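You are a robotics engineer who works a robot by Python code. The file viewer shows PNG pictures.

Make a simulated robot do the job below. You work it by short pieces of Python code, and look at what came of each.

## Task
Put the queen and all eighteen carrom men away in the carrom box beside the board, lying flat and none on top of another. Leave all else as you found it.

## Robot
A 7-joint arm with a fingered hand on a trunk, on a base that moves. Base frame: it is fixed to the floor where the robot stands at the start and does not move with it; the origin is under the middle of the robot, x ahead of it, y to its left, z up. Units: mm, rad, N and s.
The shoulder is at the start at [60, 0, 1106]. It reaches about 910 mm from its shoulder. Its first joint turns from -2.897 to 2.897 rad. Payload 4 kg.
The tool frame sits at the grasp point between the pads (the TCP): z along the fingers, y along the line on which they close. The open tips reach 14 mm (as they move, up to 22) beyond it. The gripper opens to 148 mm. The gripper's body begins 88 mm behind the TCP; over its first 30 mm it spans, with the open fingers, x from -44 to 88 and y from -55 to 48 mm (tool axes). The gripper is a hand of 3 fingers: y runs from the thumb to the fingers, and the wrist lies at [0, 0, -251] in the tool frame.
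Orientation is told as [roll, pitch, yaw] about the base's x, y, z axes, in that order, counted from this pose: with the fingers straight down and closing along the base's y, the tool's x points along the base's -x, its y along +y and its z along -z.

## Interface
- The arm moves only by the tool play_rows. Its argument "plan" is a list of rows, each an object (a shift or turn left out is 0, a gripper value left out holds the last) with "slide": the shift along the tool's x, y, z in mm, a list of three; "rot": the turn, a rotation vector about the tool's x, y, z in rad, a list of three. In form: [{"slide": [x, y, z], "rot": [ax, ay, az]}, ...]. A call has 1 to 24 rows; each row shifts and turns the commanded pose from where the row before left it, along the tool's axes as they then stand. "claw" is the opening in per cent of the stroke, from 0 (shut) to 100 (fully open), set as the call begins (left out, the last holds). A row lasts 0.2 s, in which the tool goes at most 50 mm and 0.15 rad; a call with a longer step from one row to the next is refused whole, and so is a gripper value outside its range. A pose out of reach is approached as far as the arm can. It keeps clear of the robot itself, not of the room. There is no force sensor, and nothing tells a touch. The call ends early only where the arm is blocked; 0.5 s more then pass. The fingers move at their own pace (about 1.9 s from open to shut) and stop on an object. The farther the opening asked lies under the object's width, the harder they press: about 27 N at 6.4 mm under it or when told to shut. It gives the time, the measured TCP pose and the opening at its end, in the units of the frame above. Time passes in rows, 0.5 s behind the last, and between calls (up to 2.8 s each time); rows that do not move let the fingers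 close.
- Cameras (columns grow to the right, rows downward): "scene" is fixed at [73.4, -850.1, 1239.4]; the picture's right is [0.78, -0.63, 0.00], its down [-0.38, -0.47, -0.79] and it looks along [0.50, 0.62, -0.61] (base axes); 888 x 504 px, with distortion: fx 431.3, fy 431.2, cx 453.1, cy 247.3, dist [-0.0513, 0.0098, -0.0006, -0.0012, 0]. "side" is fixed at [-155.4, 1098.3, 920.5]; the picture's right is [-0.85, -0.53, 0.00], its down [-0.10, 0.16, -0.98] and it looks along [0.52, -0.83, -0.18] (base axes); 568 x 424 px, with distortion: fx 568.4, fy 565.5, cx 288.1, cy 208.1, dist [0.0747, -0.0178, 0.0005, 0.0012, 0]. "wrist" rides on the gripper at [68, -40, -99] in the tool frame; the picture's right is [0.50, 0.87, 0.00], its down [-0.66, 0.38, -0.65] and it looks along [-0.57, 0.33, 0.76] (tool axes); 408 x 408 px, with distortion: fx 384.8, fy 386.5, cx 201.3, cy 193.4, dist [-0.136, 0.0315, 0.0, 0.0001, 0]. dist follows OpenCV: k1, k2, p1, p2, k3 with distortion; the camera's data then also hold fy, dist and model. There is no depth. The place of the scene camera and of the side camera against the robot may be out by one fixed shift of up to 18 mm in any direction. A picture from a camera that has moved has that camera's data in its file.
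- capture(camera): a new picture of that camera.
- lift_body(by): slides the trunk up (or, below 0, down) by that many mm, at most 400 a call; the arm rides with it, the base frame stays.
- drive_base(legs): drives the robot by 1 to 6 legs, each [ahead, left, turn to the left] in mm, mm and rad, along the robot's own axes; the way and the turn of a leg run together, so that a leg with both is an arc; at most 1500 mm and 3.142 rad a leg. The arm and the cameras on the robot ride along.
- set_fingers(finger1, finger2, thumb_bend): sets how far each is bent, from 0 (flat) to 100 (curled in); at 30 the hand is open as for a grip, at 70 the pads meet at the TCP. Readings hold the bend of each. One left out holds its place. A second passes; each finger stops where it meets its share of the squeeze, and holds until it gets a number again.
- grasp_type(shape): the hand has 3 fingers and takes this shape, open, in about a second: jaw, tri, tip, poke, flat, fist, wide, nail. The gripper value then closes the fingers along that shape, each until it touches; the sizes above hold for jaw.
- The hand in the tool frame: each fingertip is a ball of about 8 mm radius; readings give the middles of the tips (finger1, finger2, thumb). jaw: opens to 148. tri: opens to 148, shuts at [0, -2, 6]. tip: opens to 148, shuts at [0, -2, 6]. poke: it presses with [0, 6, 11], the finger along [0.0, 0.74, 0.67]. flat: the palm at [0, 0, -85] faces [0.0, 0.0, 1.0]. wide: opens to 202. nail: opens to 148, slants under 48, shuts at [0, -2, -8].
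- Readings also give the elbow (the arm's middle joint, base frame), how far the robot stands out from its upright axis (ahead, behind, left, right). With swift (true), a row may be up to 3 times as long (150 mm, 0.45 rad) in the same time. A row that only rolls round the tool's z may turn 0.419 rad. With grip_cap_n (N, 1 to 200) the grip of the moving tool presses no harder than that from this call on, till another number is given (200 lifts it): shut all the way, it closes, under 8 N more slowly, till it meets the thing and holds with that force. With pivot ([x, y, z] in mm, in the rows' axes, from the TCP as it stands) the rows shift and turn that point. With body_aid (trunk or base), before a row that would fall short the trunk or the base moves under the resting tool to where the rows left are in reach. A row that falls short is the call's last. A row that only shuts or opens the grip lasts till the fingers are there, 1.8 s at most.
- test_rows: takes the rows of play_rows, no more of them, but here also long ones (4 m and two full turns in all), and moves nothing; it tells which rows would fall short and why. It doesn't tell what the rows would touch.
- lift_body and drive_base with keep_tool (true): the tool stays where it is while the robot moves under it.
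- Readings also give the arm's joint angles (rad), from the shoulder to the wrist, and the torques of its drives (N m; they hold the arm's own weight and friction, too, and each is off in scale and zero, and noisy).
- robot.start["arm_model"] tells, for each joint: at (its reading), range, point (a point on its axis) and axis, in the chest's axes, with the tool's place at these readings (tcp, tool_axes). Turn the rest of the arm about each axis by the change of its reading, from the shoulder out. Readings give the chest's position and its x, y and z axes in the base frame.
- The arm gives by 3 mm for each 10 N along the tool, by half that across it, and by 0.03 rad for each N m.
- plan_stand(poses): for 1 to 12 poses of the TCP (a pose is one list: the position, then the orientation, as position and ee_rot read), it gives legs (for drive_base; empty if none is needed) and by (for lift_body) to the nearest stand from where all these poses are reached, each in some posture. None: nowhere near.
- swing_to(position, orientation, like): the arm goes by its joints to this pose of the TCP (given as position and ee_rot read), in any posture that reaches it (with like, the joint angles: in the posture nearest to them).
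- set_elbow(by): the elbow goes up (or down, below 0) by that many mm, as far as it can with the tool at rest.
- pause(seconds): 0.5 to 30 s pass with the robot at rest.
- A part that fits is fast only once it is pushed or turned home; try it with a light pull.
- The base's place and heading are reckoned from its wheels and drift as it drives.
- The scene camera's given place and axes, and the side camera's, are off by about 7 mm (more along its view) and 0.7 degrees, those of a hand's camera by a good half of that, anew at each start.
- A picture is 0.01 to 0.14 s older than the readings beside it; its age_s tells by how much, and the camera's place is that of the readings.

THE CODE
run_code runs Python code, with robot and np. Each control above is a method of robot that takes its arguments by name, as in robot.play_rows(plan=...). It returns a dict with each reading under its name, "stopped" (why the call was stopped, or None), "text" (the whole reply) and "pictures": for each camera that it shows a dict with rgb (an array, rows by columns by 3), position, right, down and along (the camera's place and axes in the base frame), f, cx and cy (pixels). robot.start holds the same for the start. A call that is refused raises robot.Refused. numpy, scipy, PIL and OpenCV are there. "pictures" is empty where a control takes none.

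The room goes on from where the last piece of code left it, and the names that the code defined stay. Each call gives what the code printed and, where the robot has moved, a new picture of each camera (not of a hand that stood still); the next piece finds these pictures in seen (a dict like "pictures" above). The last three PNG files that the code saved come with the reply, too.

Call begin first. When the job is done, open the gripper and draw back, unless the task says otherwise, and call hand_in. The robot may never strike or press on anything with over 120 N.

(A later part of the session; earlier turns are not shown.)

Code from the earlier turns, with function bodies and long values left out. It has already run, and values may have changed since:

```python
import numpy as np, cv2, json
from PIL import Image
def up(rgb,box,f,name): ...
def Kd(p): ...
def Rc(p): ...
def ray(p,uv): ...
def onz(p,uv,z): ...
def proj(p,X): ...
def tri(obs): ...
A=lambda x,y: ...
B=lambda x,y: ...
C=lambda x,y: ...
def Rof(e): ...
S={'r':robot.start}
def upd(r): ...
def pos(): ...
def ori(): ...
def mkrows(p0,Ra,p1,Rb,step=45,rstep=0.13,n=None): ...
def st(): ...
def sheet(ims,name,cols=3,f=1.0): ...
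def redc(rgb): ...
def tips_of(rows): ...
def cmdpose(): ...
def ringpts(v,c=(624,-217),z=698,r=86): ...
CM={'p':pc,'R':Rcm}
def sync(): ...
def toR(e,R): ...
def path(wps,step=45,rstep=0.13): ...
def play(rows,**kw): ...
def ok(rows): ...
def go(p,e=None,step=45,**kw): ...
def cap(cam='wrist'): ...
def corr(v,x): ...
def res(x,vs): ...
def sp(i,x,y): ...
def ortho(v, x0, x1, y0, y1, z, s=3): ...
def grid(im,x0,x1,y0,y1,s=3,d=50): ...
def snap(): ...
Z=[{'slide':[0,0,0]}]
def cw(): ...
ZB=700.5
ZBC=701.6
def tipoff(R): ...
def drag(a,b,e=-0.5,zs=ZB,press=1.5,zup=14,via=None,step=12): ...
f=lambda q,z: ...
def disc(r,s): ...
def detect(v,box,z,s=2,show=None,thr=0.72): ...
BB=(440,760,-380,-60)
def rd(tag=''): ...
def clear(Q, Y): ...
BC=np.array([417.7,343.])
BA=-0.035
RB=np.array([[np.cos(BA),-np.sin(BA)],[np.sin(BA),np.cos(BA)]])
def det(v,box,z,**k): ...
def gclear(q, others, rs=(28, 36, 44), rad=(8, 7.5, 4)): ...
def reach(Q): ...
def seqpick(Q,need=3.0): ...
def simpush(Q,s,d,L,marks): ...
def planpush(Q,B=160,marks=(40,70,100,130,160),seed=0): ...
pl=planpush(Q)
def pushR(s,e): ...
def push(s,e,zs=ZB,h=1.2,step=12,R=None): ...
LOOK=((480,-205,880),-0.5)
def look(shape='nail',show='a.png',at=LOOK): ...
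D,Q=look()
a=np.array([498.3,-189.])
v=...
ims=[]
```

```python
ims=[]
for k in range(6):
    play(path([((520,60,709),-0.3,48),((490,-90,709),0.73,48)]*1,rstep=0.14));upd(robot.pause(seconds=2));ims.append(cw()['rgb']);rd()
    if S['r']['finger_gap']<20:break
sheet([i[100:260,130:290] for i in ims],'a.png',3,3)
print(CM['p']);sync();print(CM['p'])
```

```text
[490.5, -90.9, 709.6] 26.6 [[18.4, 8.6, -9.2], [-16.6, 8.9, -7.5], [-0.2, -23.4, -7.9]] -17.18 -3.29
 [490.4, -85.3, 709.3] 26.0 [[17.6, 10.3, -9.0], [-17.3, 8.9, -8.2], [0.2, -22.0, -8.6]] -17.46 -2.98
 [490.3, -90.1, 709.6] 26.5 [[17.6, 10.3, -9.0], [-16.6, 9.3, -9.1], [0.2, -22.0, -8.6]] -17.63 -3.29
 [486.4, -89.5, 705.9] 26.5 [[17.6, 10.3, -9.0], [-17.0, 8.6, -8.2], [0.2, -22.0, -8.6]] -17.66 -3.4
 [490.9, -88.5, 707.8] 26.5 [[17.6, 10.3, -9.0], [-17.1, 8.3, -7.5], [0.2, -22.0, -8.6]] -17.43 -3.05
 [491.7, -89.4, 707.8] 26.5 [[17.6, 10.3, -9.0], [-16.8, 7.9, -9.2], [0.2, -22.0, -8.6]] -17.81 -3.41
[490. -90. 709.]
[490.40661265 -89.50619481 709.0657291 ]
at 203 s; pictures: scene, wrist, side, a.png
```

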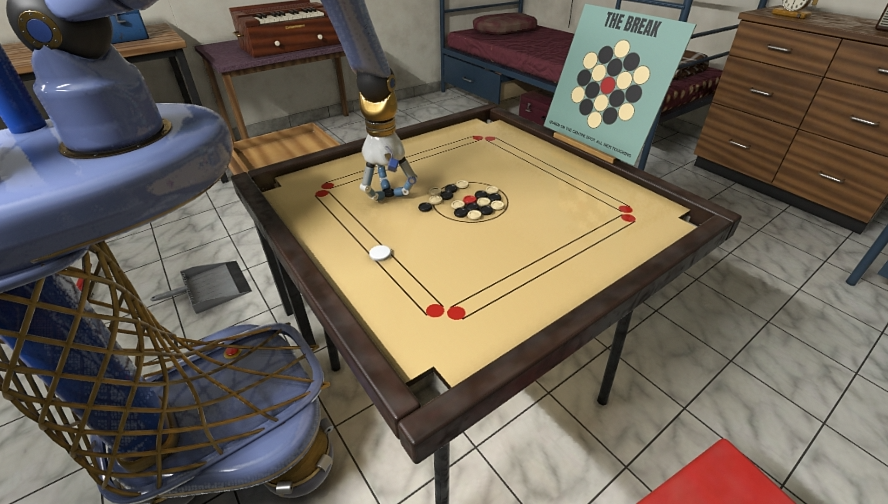

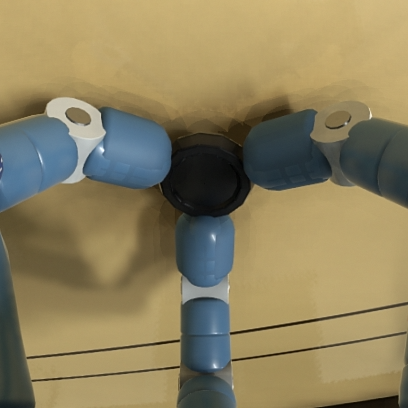

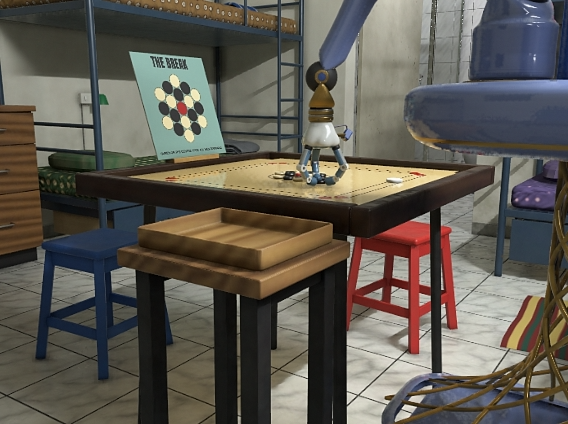

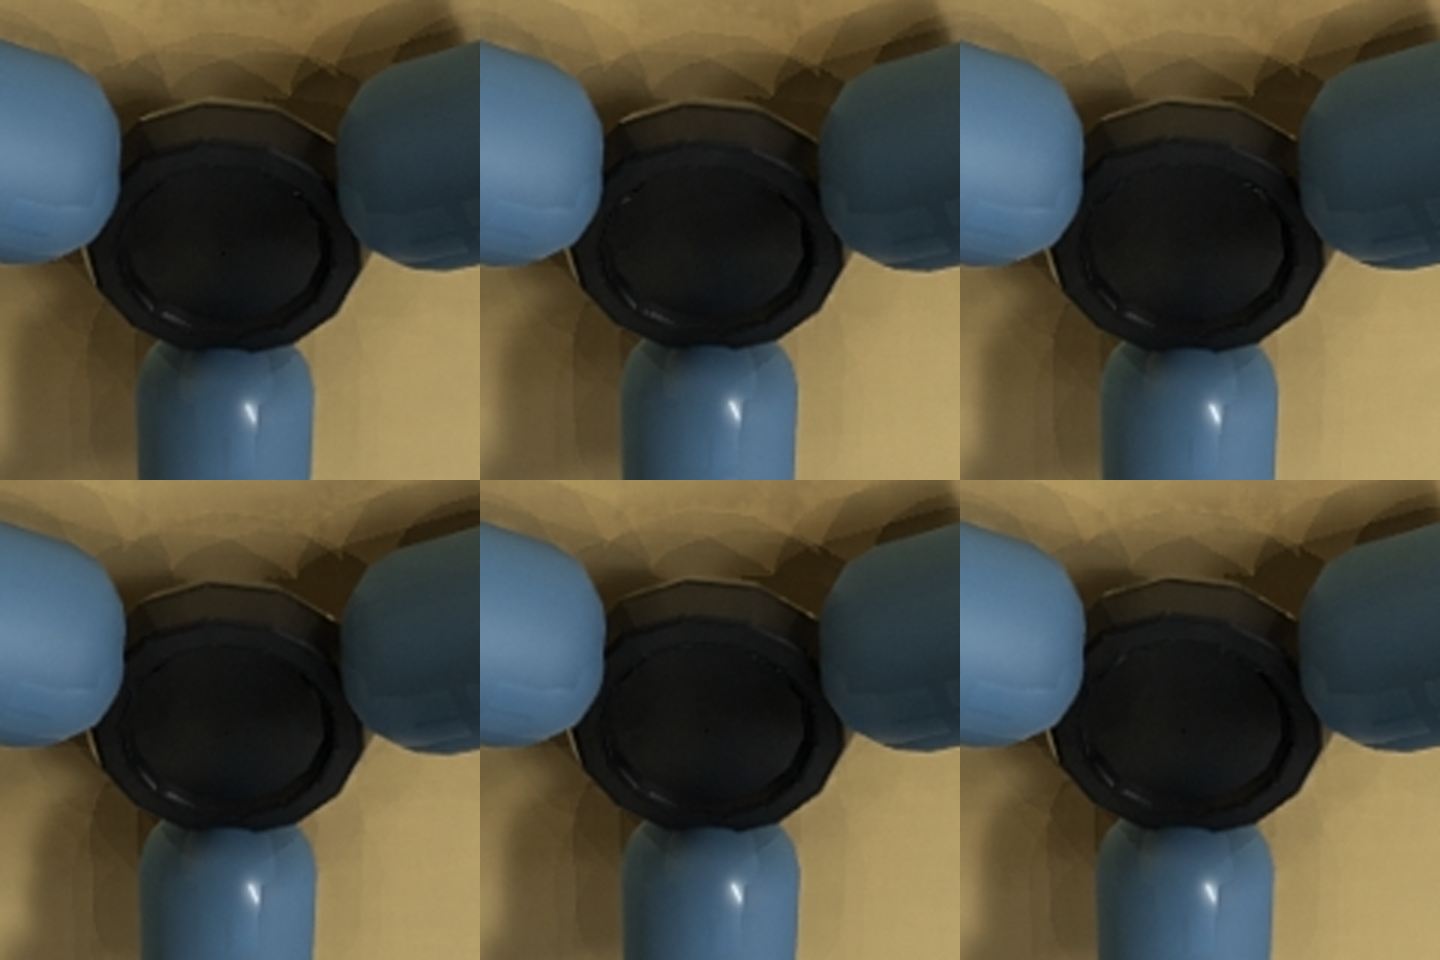

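```python
play(path([((470,-70,709),None,20),((470,-70,701),None,3)]));rd()
play(Z*2,claw=25);rd();i0=cw()['rgb']
play(path([((470,-70,715),None,7),((470,-70,790),None,30)]))
upd(robot.grasp_type(shape='jaw'));sync()
bf=lambda u,w,c=BC:c+RB@np.array([u,w])
rows=path([((440,200,800),BA),((*bf(0,42),760),BA)]);assert ok(rows);play(rows,grip_cap_n=200)
play(path([((*bf(0,42),710),None,20),((*bf(0,42),689),None,7)]));rd()
s0=cap('side');ims=[]
for w in (50,54,57,60,63):
    play(path([((*bf(0,w),689),None,3)]));r=S['r'];print(w,r['position'],r['fingertips'],r['joint torques'])
    ims.append(cap('side')['rgb'][170:310,100:360])
sheet([s0['rgb'][170:310,100:360]]+ims,'a.png',2,3)
```

```text
[468.5, -72.4, 700.8] 26.6 [[17.6, 10.3, -9.0], [-16.9, 9.6, -9.1], [0.2, -22.0, -8.6]] -17.33 -2.46
 [468.6, -72.4, 700.8] 36.5 [[23.1, 13.5, -7.7], [-23.3, 12.6, -8.0], [0.9, -27.3, -7.6]] -17.12 -2.68
 [417.5, 385.8, 689.1] 147.5 [[71.3, 40.8, 5.7], [-71.0, 41.4, 6.0], [-0.2, -81.2, 6.1]] -20.07 -4.38
50 [419.8, 394.6, 690.2] [[71.3, 40.8, 5.7], [-71.0, 41.4, 6.0], [-0.2, -81.2, 6.1]] [-1.24, -19.5, 2.26, -4.63, 0.04, 0.08, 0.1]
54 [418.4, 397.3, 690.1] [[71.3, 40.8, 5.7], [-71.0, 41.4, 6.0], [-0.2, -81.2, 6.1]] [-1.23, -19.76, 2.05, -4.28, -0.02, -0.07, 0.15]
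57 [420.1, 400.0, 689.5] [[71.3, 40.8, 5.7], [-71.0, 41.4, 6.0], [-0.2, -81.2, 6.1]] [-0.72, -19.88, 2.01, -4.97, -0.04, -0.05, 0.15]
60 [420.1, 401.4, 688.8] [[71.3, 40.8, 5.7], [-71.0, 41.4, 6.0], [-0.2, -81.2, 6.1]] [-0.86, -20.95, 2.45, -4.68, -0.02, -0.19, 0.17]
63 [419.1, 405.2, 687.6] [[71.3, 40.8, 5.7], [-71.0, 41.4, 6.0], [-0.2, -81.2, 6.1]] [-0.87, -19.95, 2.61, -4.58, 0.08, -0.23, 0.16]
at 217 s; pictures: scene, wrist, side, a.png
```

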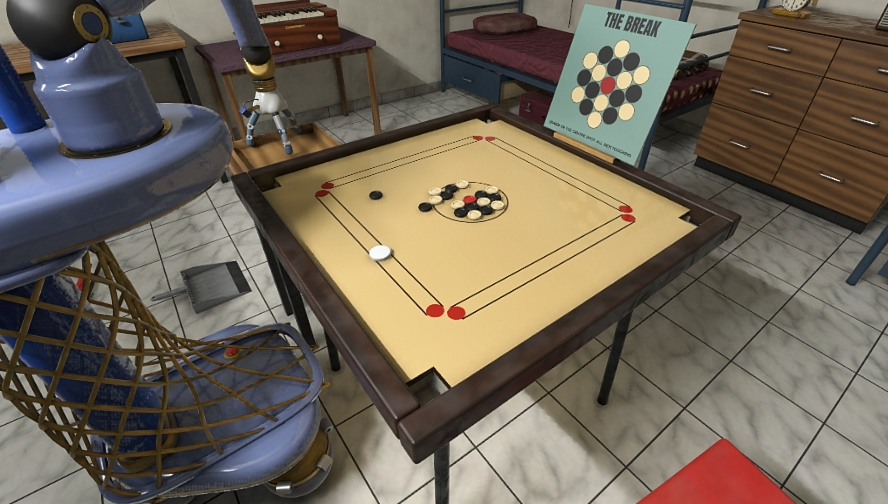

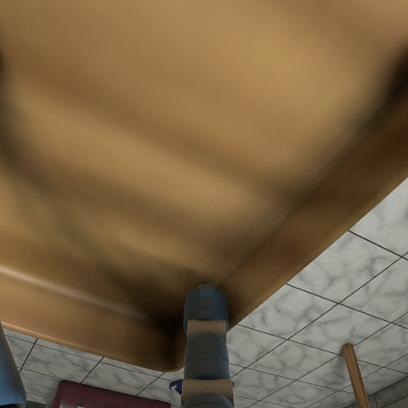

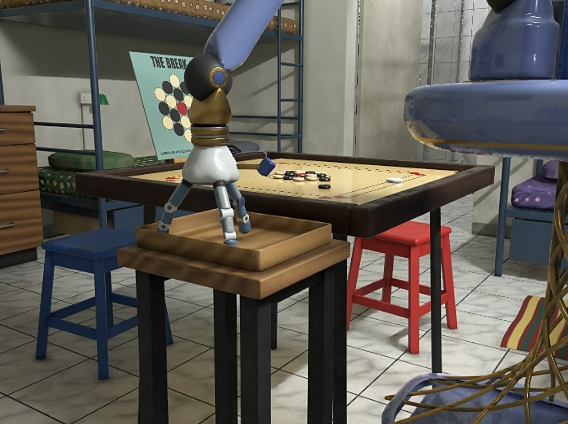

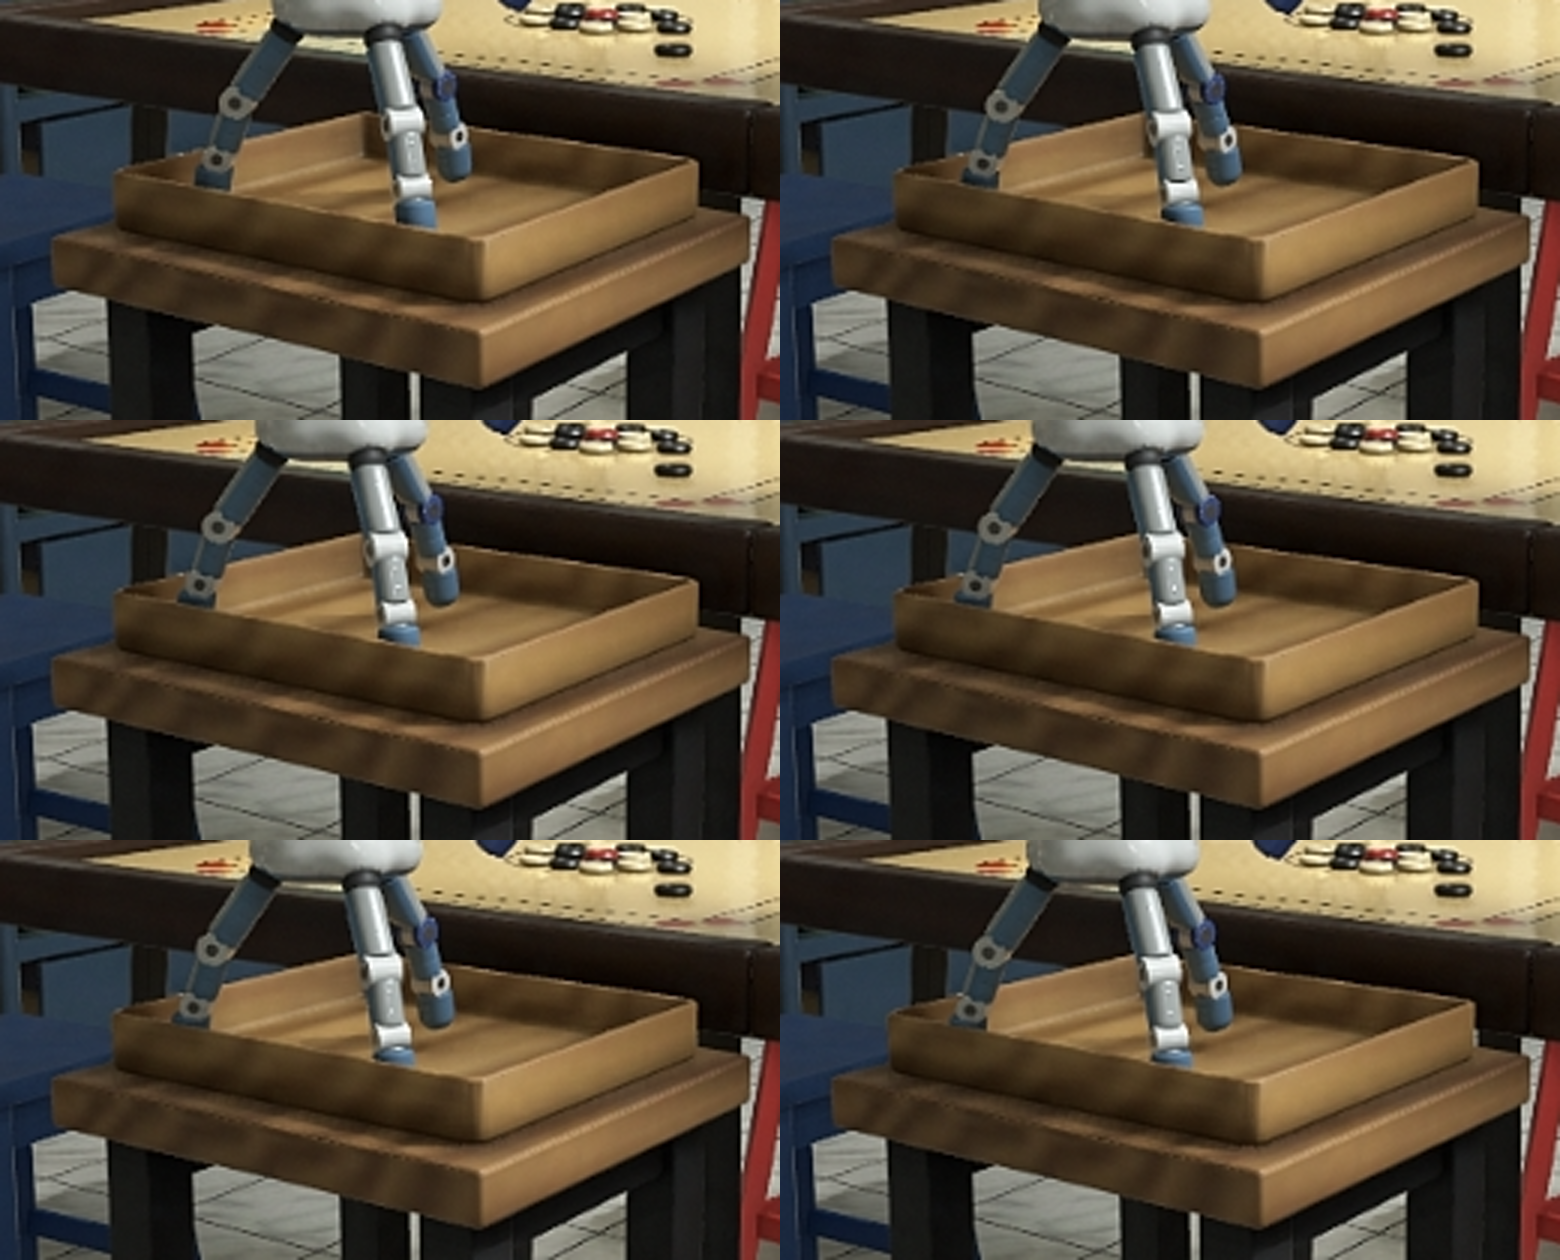

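```python
play(path([((*bf(0,102),689),None,6)]));rd()
C1=bf(0,45)
play(path([((*bf(0,0,C1),690),None,12),((*bf(0,0,C1),735),None,20),((*bf(-55,0,C1),735),BA-0.5236,20),((*bf(-55,0,C1),689),None,12)]));rd()
play(path([((*bf(-75-55,0,C1),689),None,6)]));rd()
play(path([((*bf(-120,0,C1),690),None,6),((*bf(-120,0,C1),780),None,25)]))
gv=[]
for p_,y in [((330,330,880),-0.52),((470,235,790),-0.52)]:
    go(p_,y);gv.append(cw())
gb=(440,580,160,320)
sheet([gv[0]['rgb'],gv[1]['rgb']],'a.png',2,1.5)
sheet([grid(ortho(gv[1],*gb,z,4),*gb,4,20) for z in (661,668,695)],'b.png',3)
```

```text
[419.5, 443.4, 688.0] 147.4 [[71.3, 40.8, 5.7], [-71.0, 41.4, 6.0], [-0.2, -81.2, 6.1]] -21.57 -4.92
 [362.9, 389.1, 688.6] 147.4 [[71.3, 40.8, 5.7], [-71.0, 41.4, 6.0], [-0.2, -81.2, 6.1]] -19.42 -4.18
 [290.1, 391.7, 687.6] 147.1 [[71.7, 40.7, 4.9], [-71.0, 41.4, 6.0], [-0.2, -81.2, 6.1]] -17.67 -3.82
at 229 s; pictures: scene, wrist, side, a.png, b.png
```

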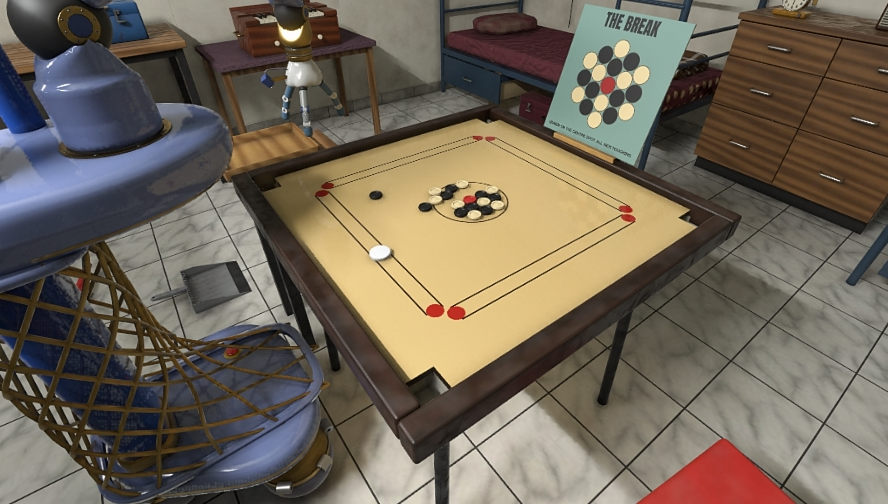

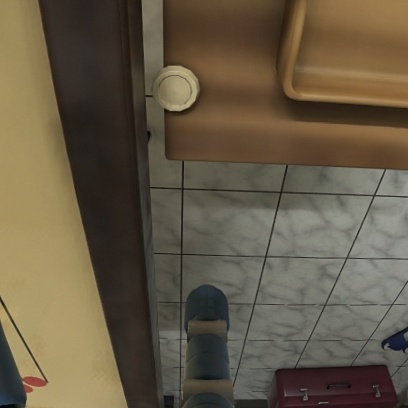

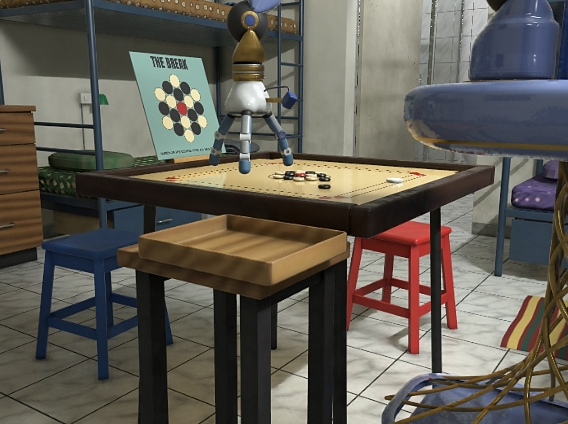

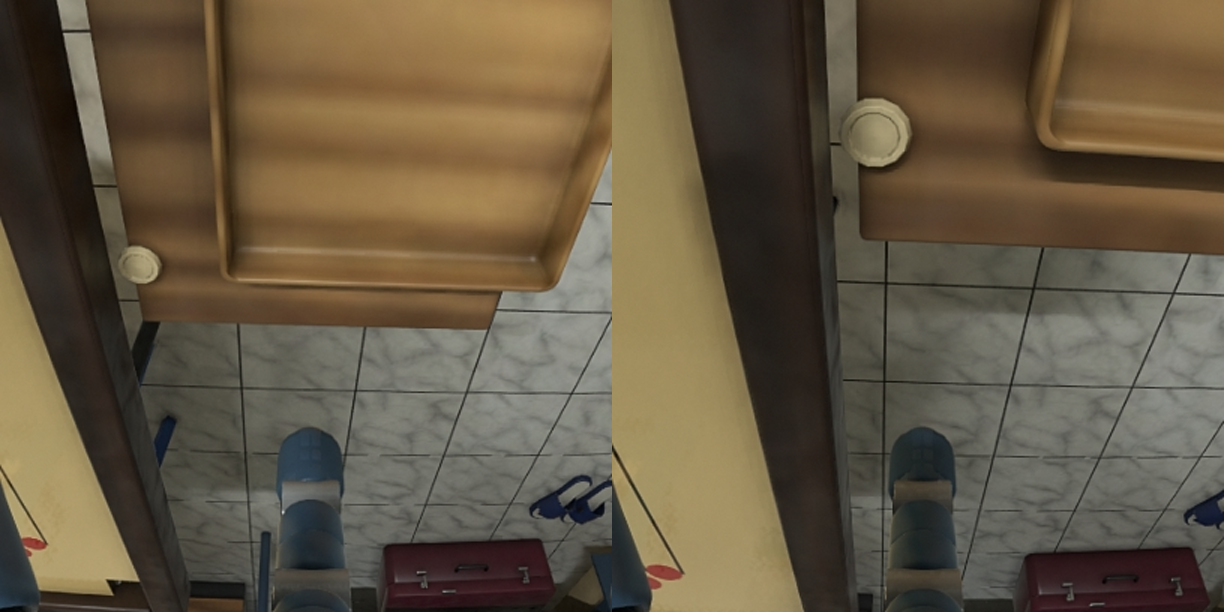

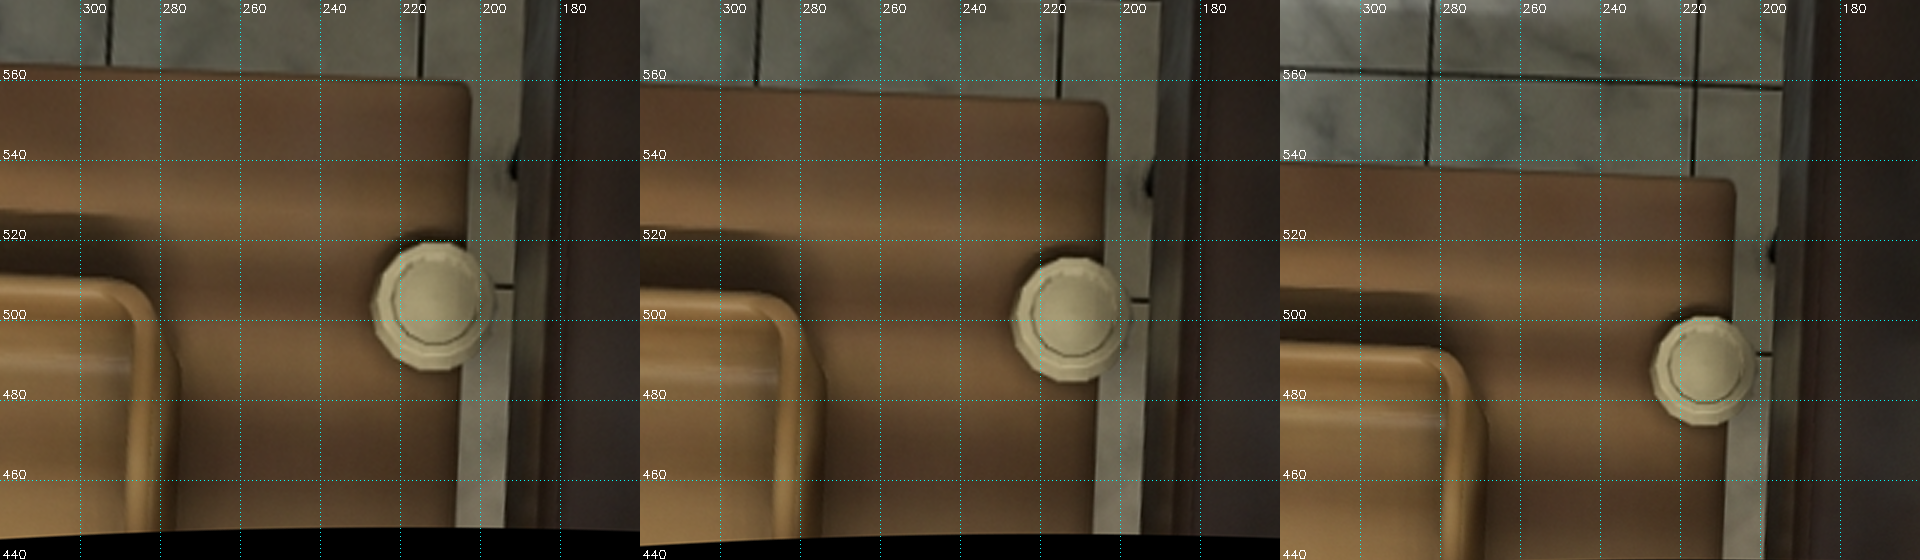

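```python
go((290,330,880),-0.55)
ims=[];ims2=[]
upd(robot.grasp_type(shape='flat'));play(Z);snap()
upd(robot.set_fingers(finger1=30,finger2=30,thumb_bend=0));play(Z);snap()
upd(robot.set_fingers(finger1=100,finger2=100,thumb_bend=0));play(Z*3);snap()
upd(robot.set_fingers(finger1=100,finger2=100,thumb_bend=50));play(Z*3);snap()
sheet(ims+ims2,'b.png',4,1.0)
```

```text
flat 142.1 [[13.6, 11.9, 14.1], [-15.4, 8.5, 14.9], [-0.1, 33.9, -9.4]] [61.0, 61.0, 77.0]
fingers 135.6 [[70.3, 40.6, 5.6], [-69.6, 41.0, 6.1], [0.5, -91.6, 1.7]] [30.0, 31.0, 30.0]
fingers 93.0 [[5.5, -4.3, -1.1], [-4.6, -5.2, -4.2], [0.0, -111.9, -15.5]] [74.0, 75.0, 0.0]
fingers 26.1 [[5.2, -4.6, -2.1], [-4.6, -5.8, -4.8], [0.3, -45.3, 6.5]] [75.0, 75.0, 49.0]
at 238 s; pictures: scene, wrist, side, b.png
```

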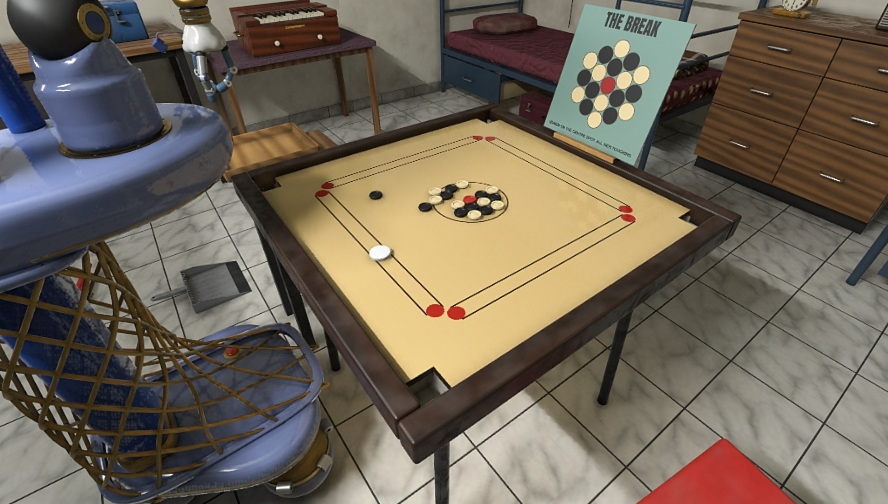

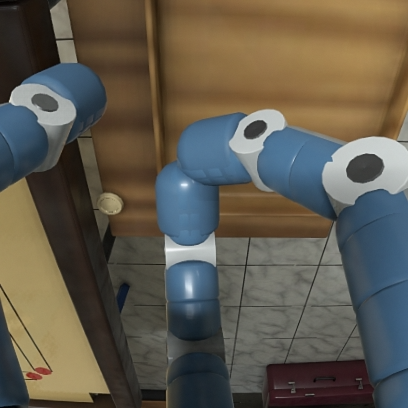

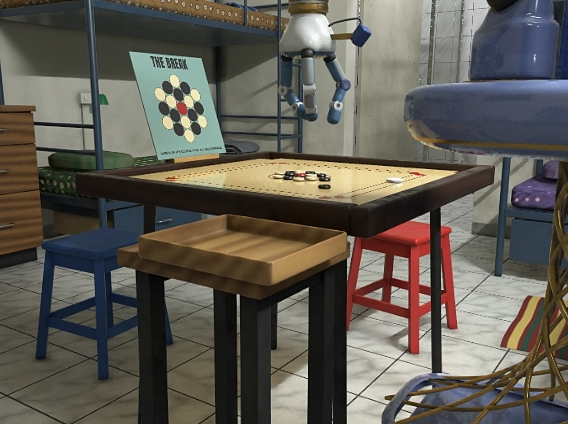

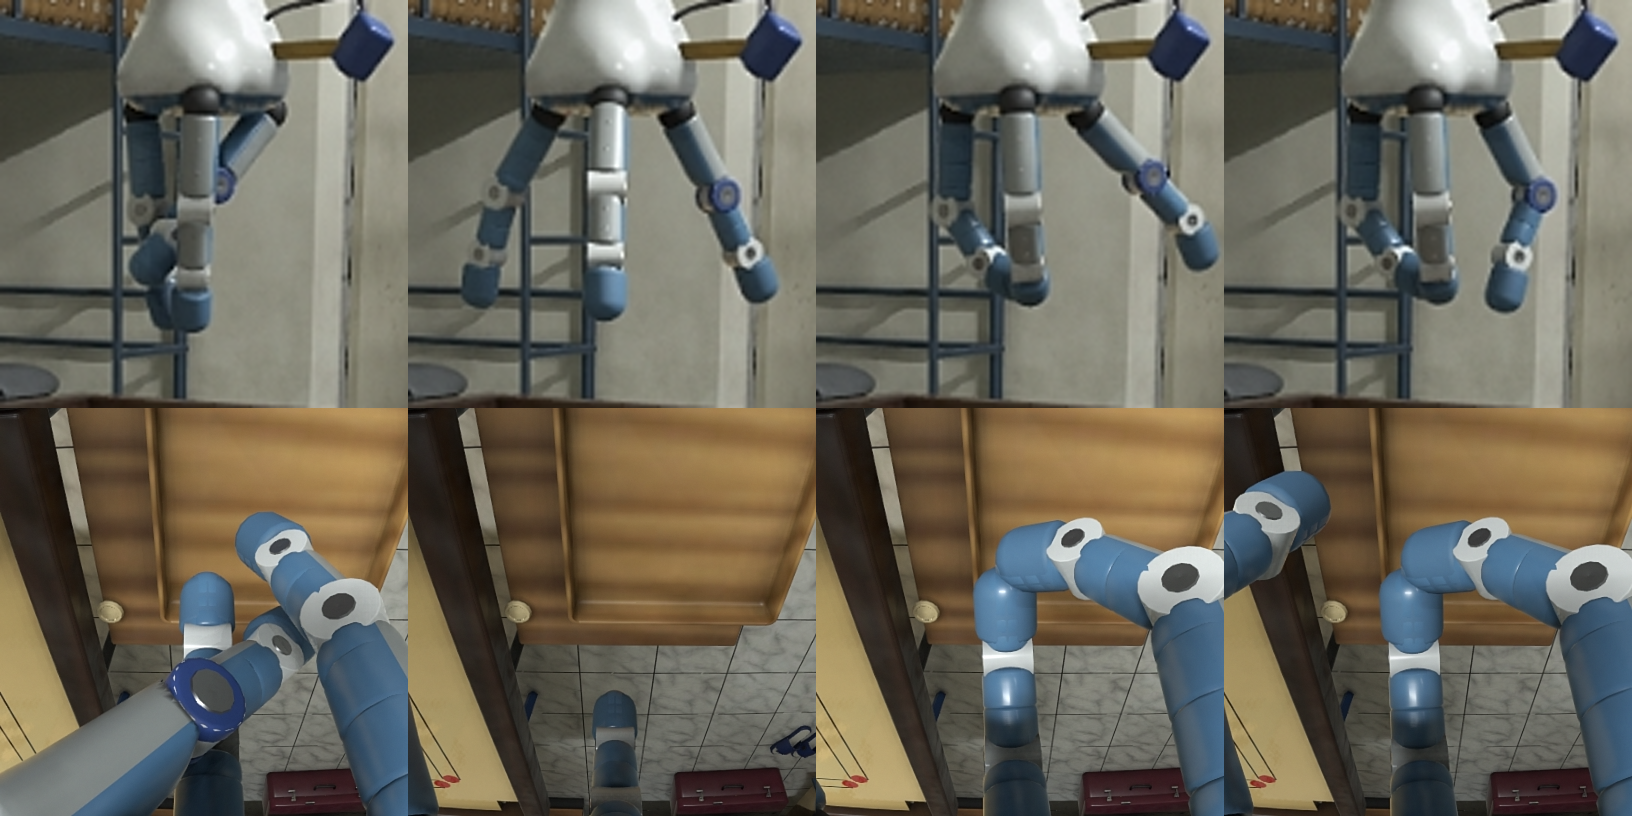

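```python
upd(robot.set_fingers(finger1=0,finger2=30,thumb_bend=0));play(Z*5);rd();sync()
YL=-2.094+BA;RL=Rof([0,0,YL])
print(S['r']['fingertips'])
F2=np.array([-71.,41.,6.])
ft=lambda x,y,z:np.array([x,y,z])-RL@F2
rows=path([(ft(500,235,790),RL)]);assert ok(rows);play(rows);rd()
play(path([(ft(500,214,735),RL,15),(ft(500,213,690),RL,10)]));rd();v=cw()
print(v['tp']+v['tR']@np.array(S['r']['fingertips'][1]))
Image.fromarray(cv2.resize(v['rgb'],None,fx=2.2,fy=2.2,interpolation=cv2.INTER_CUBIC)).save('a.png')
print(proj(v,[500,212.5,668.5]),proj(v,v['tp']+v['tR']@F2))
```

```text
[289.0, 326.7, 883.7] 179.8 [[98.6, 57.7, -14.3], [-71.3, 41.2, 6.0], [-0.3, -112.6, -15.1]] -13.52 -4.65
[[98.6, 57.7, -14.3], [-71.3, 41.2, 6.0], [-0.3, -112.6, -15.1]]
 [506.8, 317.1, 797.3] 179.6 [[98.6, 57.7, -14.3], [-71.3, 41.2, 6.0], [-0.3, -112.6, -15.1]] -18.84 -5.72
 [502.8, 295.0, 696.8] 179.6 [[98.6, 57.7, -14.3], [-71.3, 41.2, 6.0], [-0.3, -112.6, -15.1]] -20.44 -4.49
[501.12068725 210.87232775 690.21175936]
[205.82855245 261.91355717] [208.39704326 299.04826857]
at 246 s; pictures: scene, wrist, side, a.png
```

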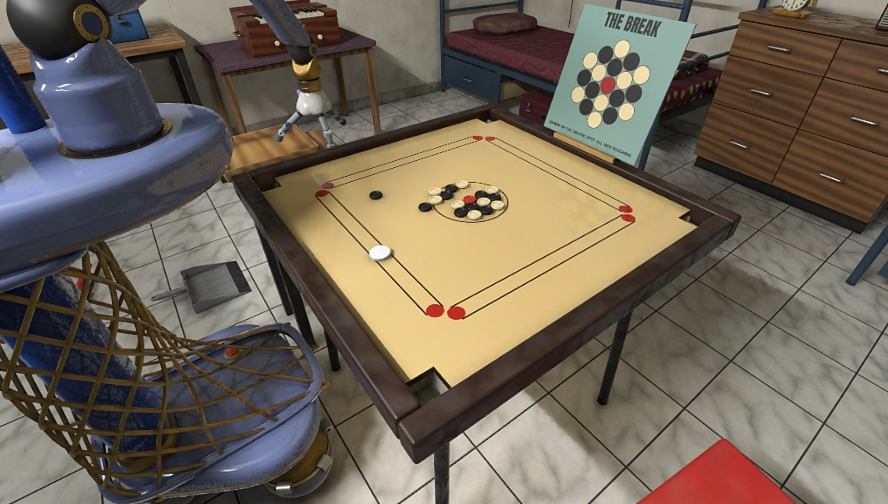

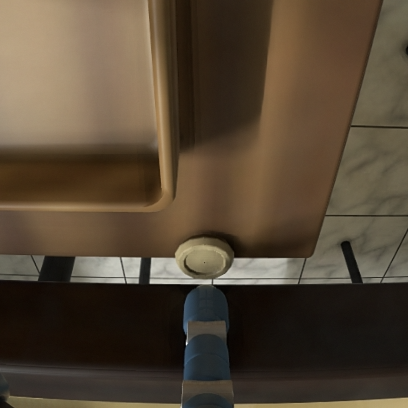

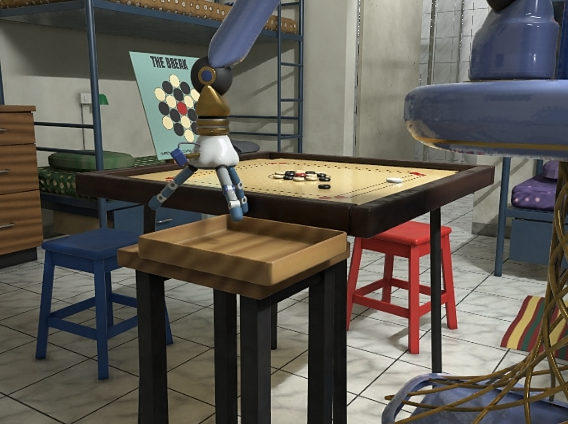

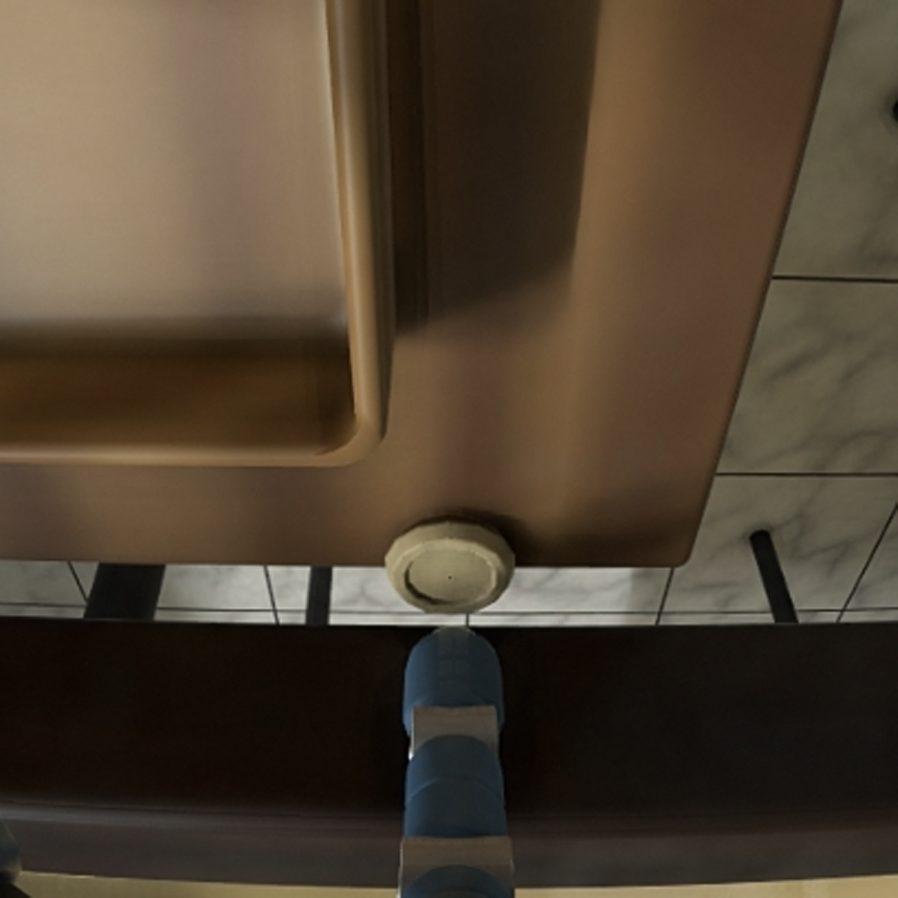

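```python
def f2(v): return (v['tp']+v['tR']@np.array(S['r']['fingertips'][1])).round(1)
play(path([(ft(499.5,215,680),RL,4)]));ims=[]
for z in (678,677,676,675,674,673):
    play(path([(ft(499.5,215,z),RL)]));v=cw();print(z,f2(v),S['r']['fingertips'][1],S['r']['joint torques'])
ims.append(v['rgb'])
```

```text
678 [500.  213.9 677.9] [-71.3, 41.2, 6.0] [-0.58, -20.28, -1.09, -4.89, 0.0, -0.13, 0.18]
677 [501.  212.4 677.4] [-71.3, 41.2, 6.0] [-0.98, -20.93, -0.17, -4.33, 0.02, -0.12, 0.06]
676 [500.5 212.4 675. ] [-71.3, 41.2, 6.0] [-0.57, -19.88, -0.61, -5.4, 0.05, -0.06, 0.16]
675 [500.6 212.8 675. ] [-71.3, 41.2, 6.0] [-1.26, -19.67, -1.03, -4.94, 0.07, 0.01, 0.16]
674 [499.9 214.1 674.7] [-71.3, 41.2, 6.0] [-0.95, -19.29, -0.73, -4.68, 0.03, -0.05, 0.16]
673 [500.3 212.9 675.7] [-72.3, 42.2, 4.9] [-0.25, -19.07, -0.4, -4.3, 0.08, -0.09, 0.11]
at 251 s; pictures: scene, wrist, side
```

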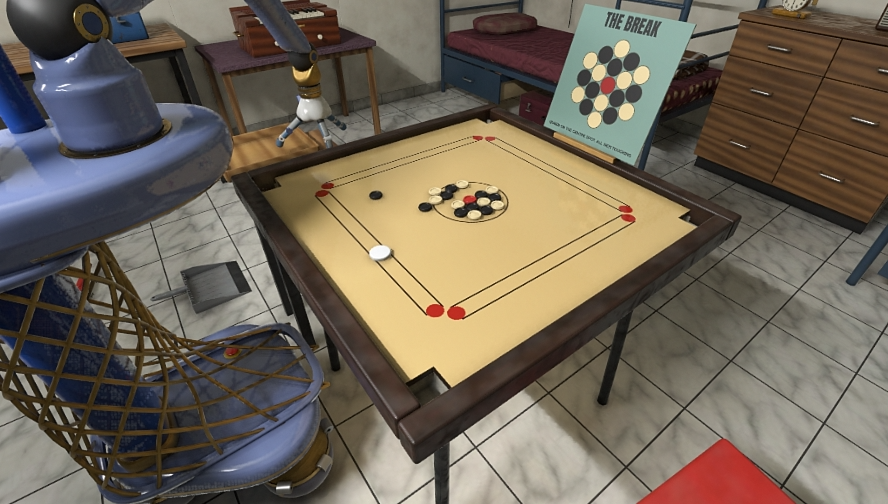

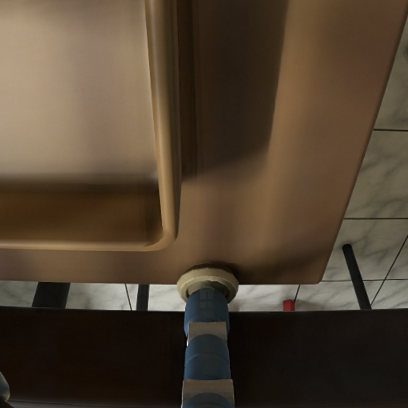

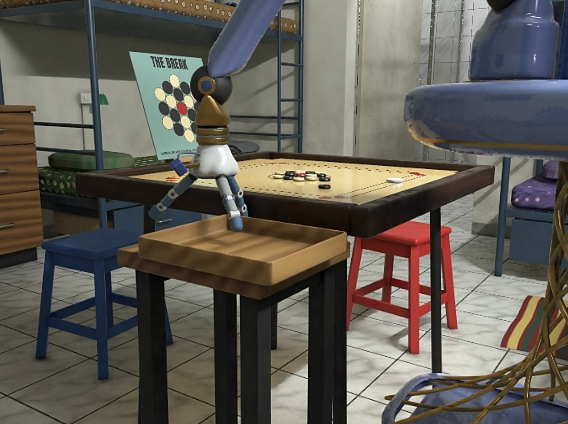

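```python
for y in (220,225):
    play(path([(ft(500.5,y,673),RL,2.5)]));v=cw();print(y,f2(v),S['r']['fingertips'][1],S['r']['joint torques']);ims.append(v['rgb'])
sheet([i[220:340,140:280] for i in ims],'a.png',3,4)
```

```text
220 [500.1 217.5 673.3] [-71.2, 40.4, 6.7] [-0.87, -19.05, -0.29, -4.85, 0.2, -0.56, 0.06]
225 [504.1 222.7 674.3] [-72.5, 42.4, 5.5] [-1.54, -19.72, -0.75, -4.88, 0.1, -0.08, 0.17]
at 253 s; pictures: scene, wrist, side, a.png
```

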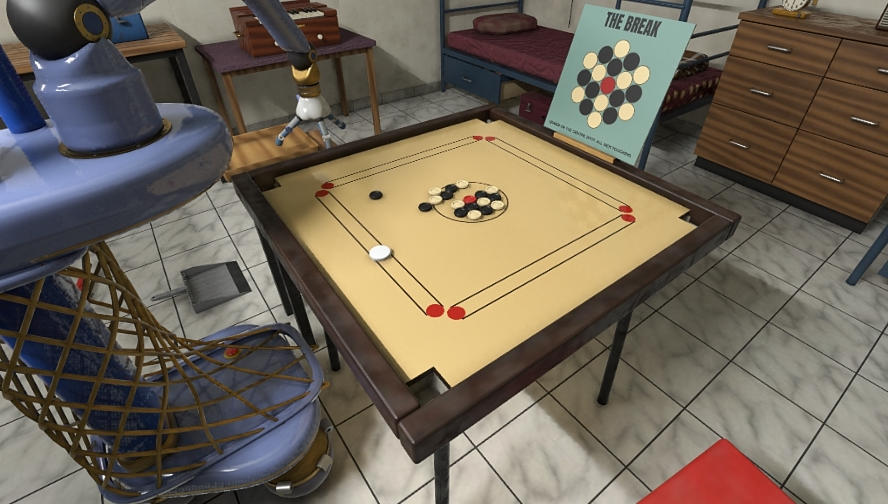

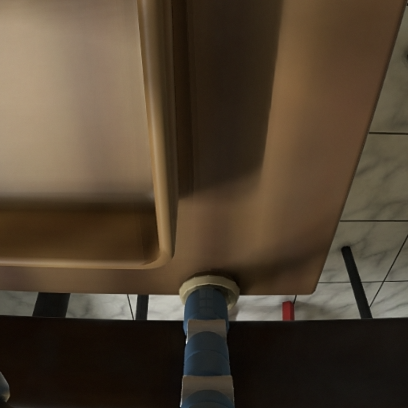

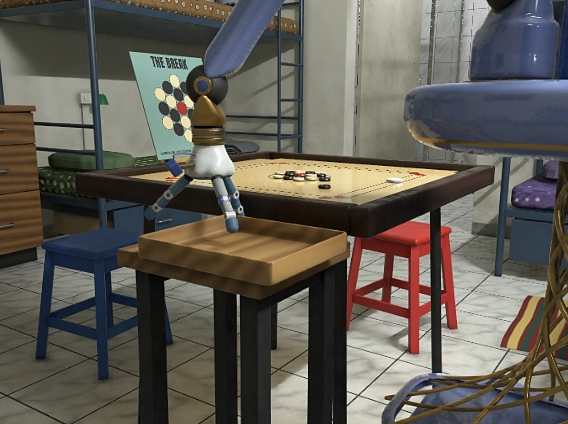

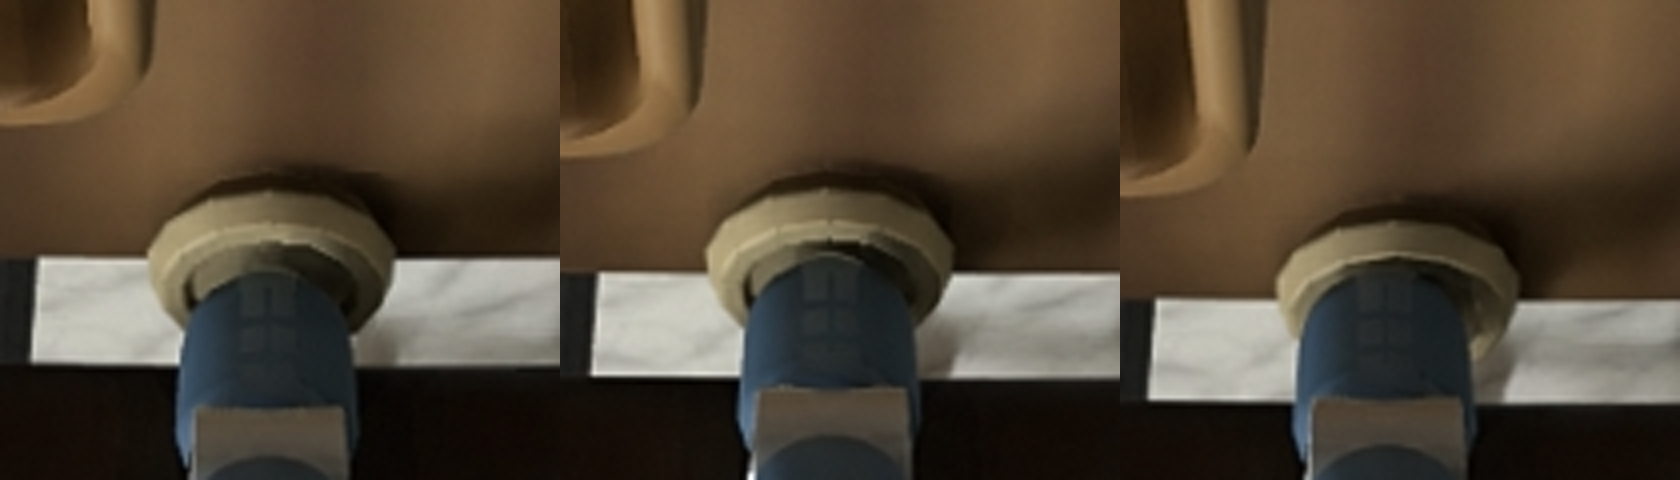

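```python
play(path([(ft(500.5,225,679),RL,2),(ft(500.5,222,700),RL,7)]));v=cw();print(f2(v))
gb=(460,560,170,290)
Image.fromarray(grid(ortho(v,*gb,668.5,7),*gb,7,10)).save('a.png')
print(det(v,gb,661))
```

```text
[503.3 220.  699.2]
[('w', np.float64(502.25), np.float64(218.25), 0.9229245781898499)]
at 255 s; pictures: scene, wrist, side, a.png
```

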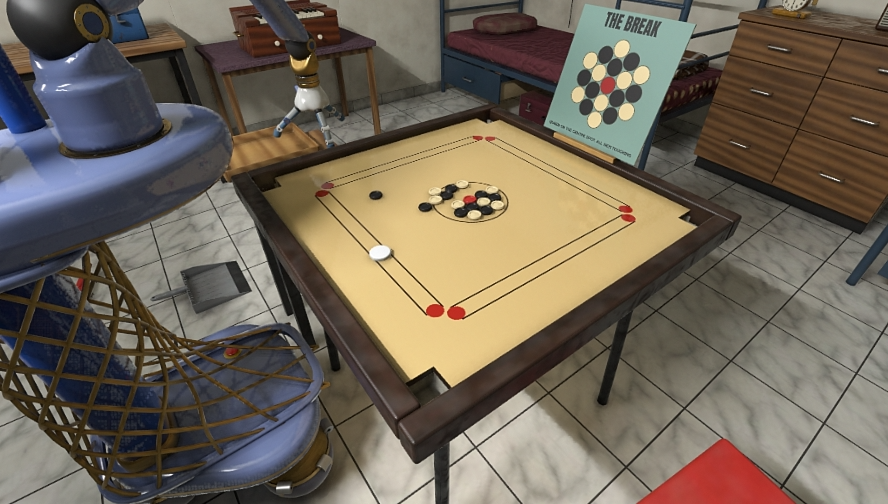

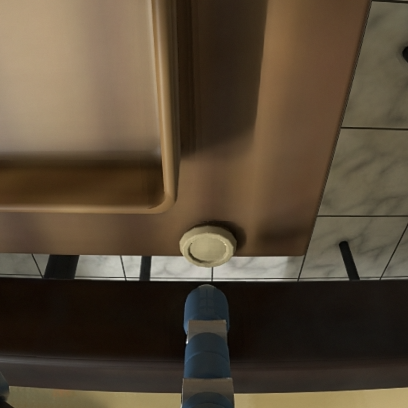

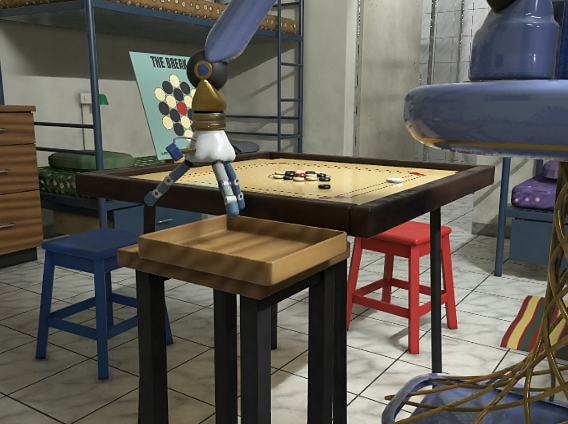

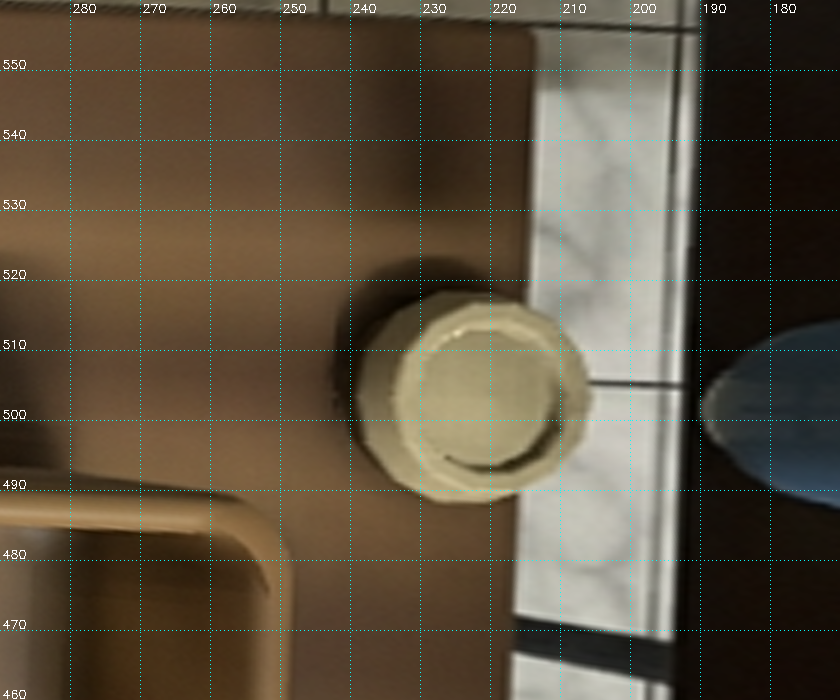

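```python
q=np.array([503.,219.5])
for k in range(5):
    c=q+[-1.5,1.0];e=c+[3,15]
    play(path([(ft(*c,684),RL,8),(ft(*c,673),RL,3)]))
    play(path([(ft(*e,673),RL,3)]))
    play(path([(ft(*e,679),RL,2),(ft(*e,702),RL,8)]));v=cw()
    d=det(v,(460,560,170,290),661);print(d)
    if len(d)!=1:break
    q=np.array(d[0][1:3])+[0.7,1.2]
    if q[1]>246:break
Image.fromarray(grid(ortho(v,*gb,668.5,7),*gb,7,10)).save('a.png')
```

```text
[('w', np.float64(509.25), np.float64(233.25), 0.924985408782959)]
[('w', np.float64(510.25), np.float64(254.25), 0.9189223647117615)]
at 266 s; pictures: scene, wrist, side, a.png
```

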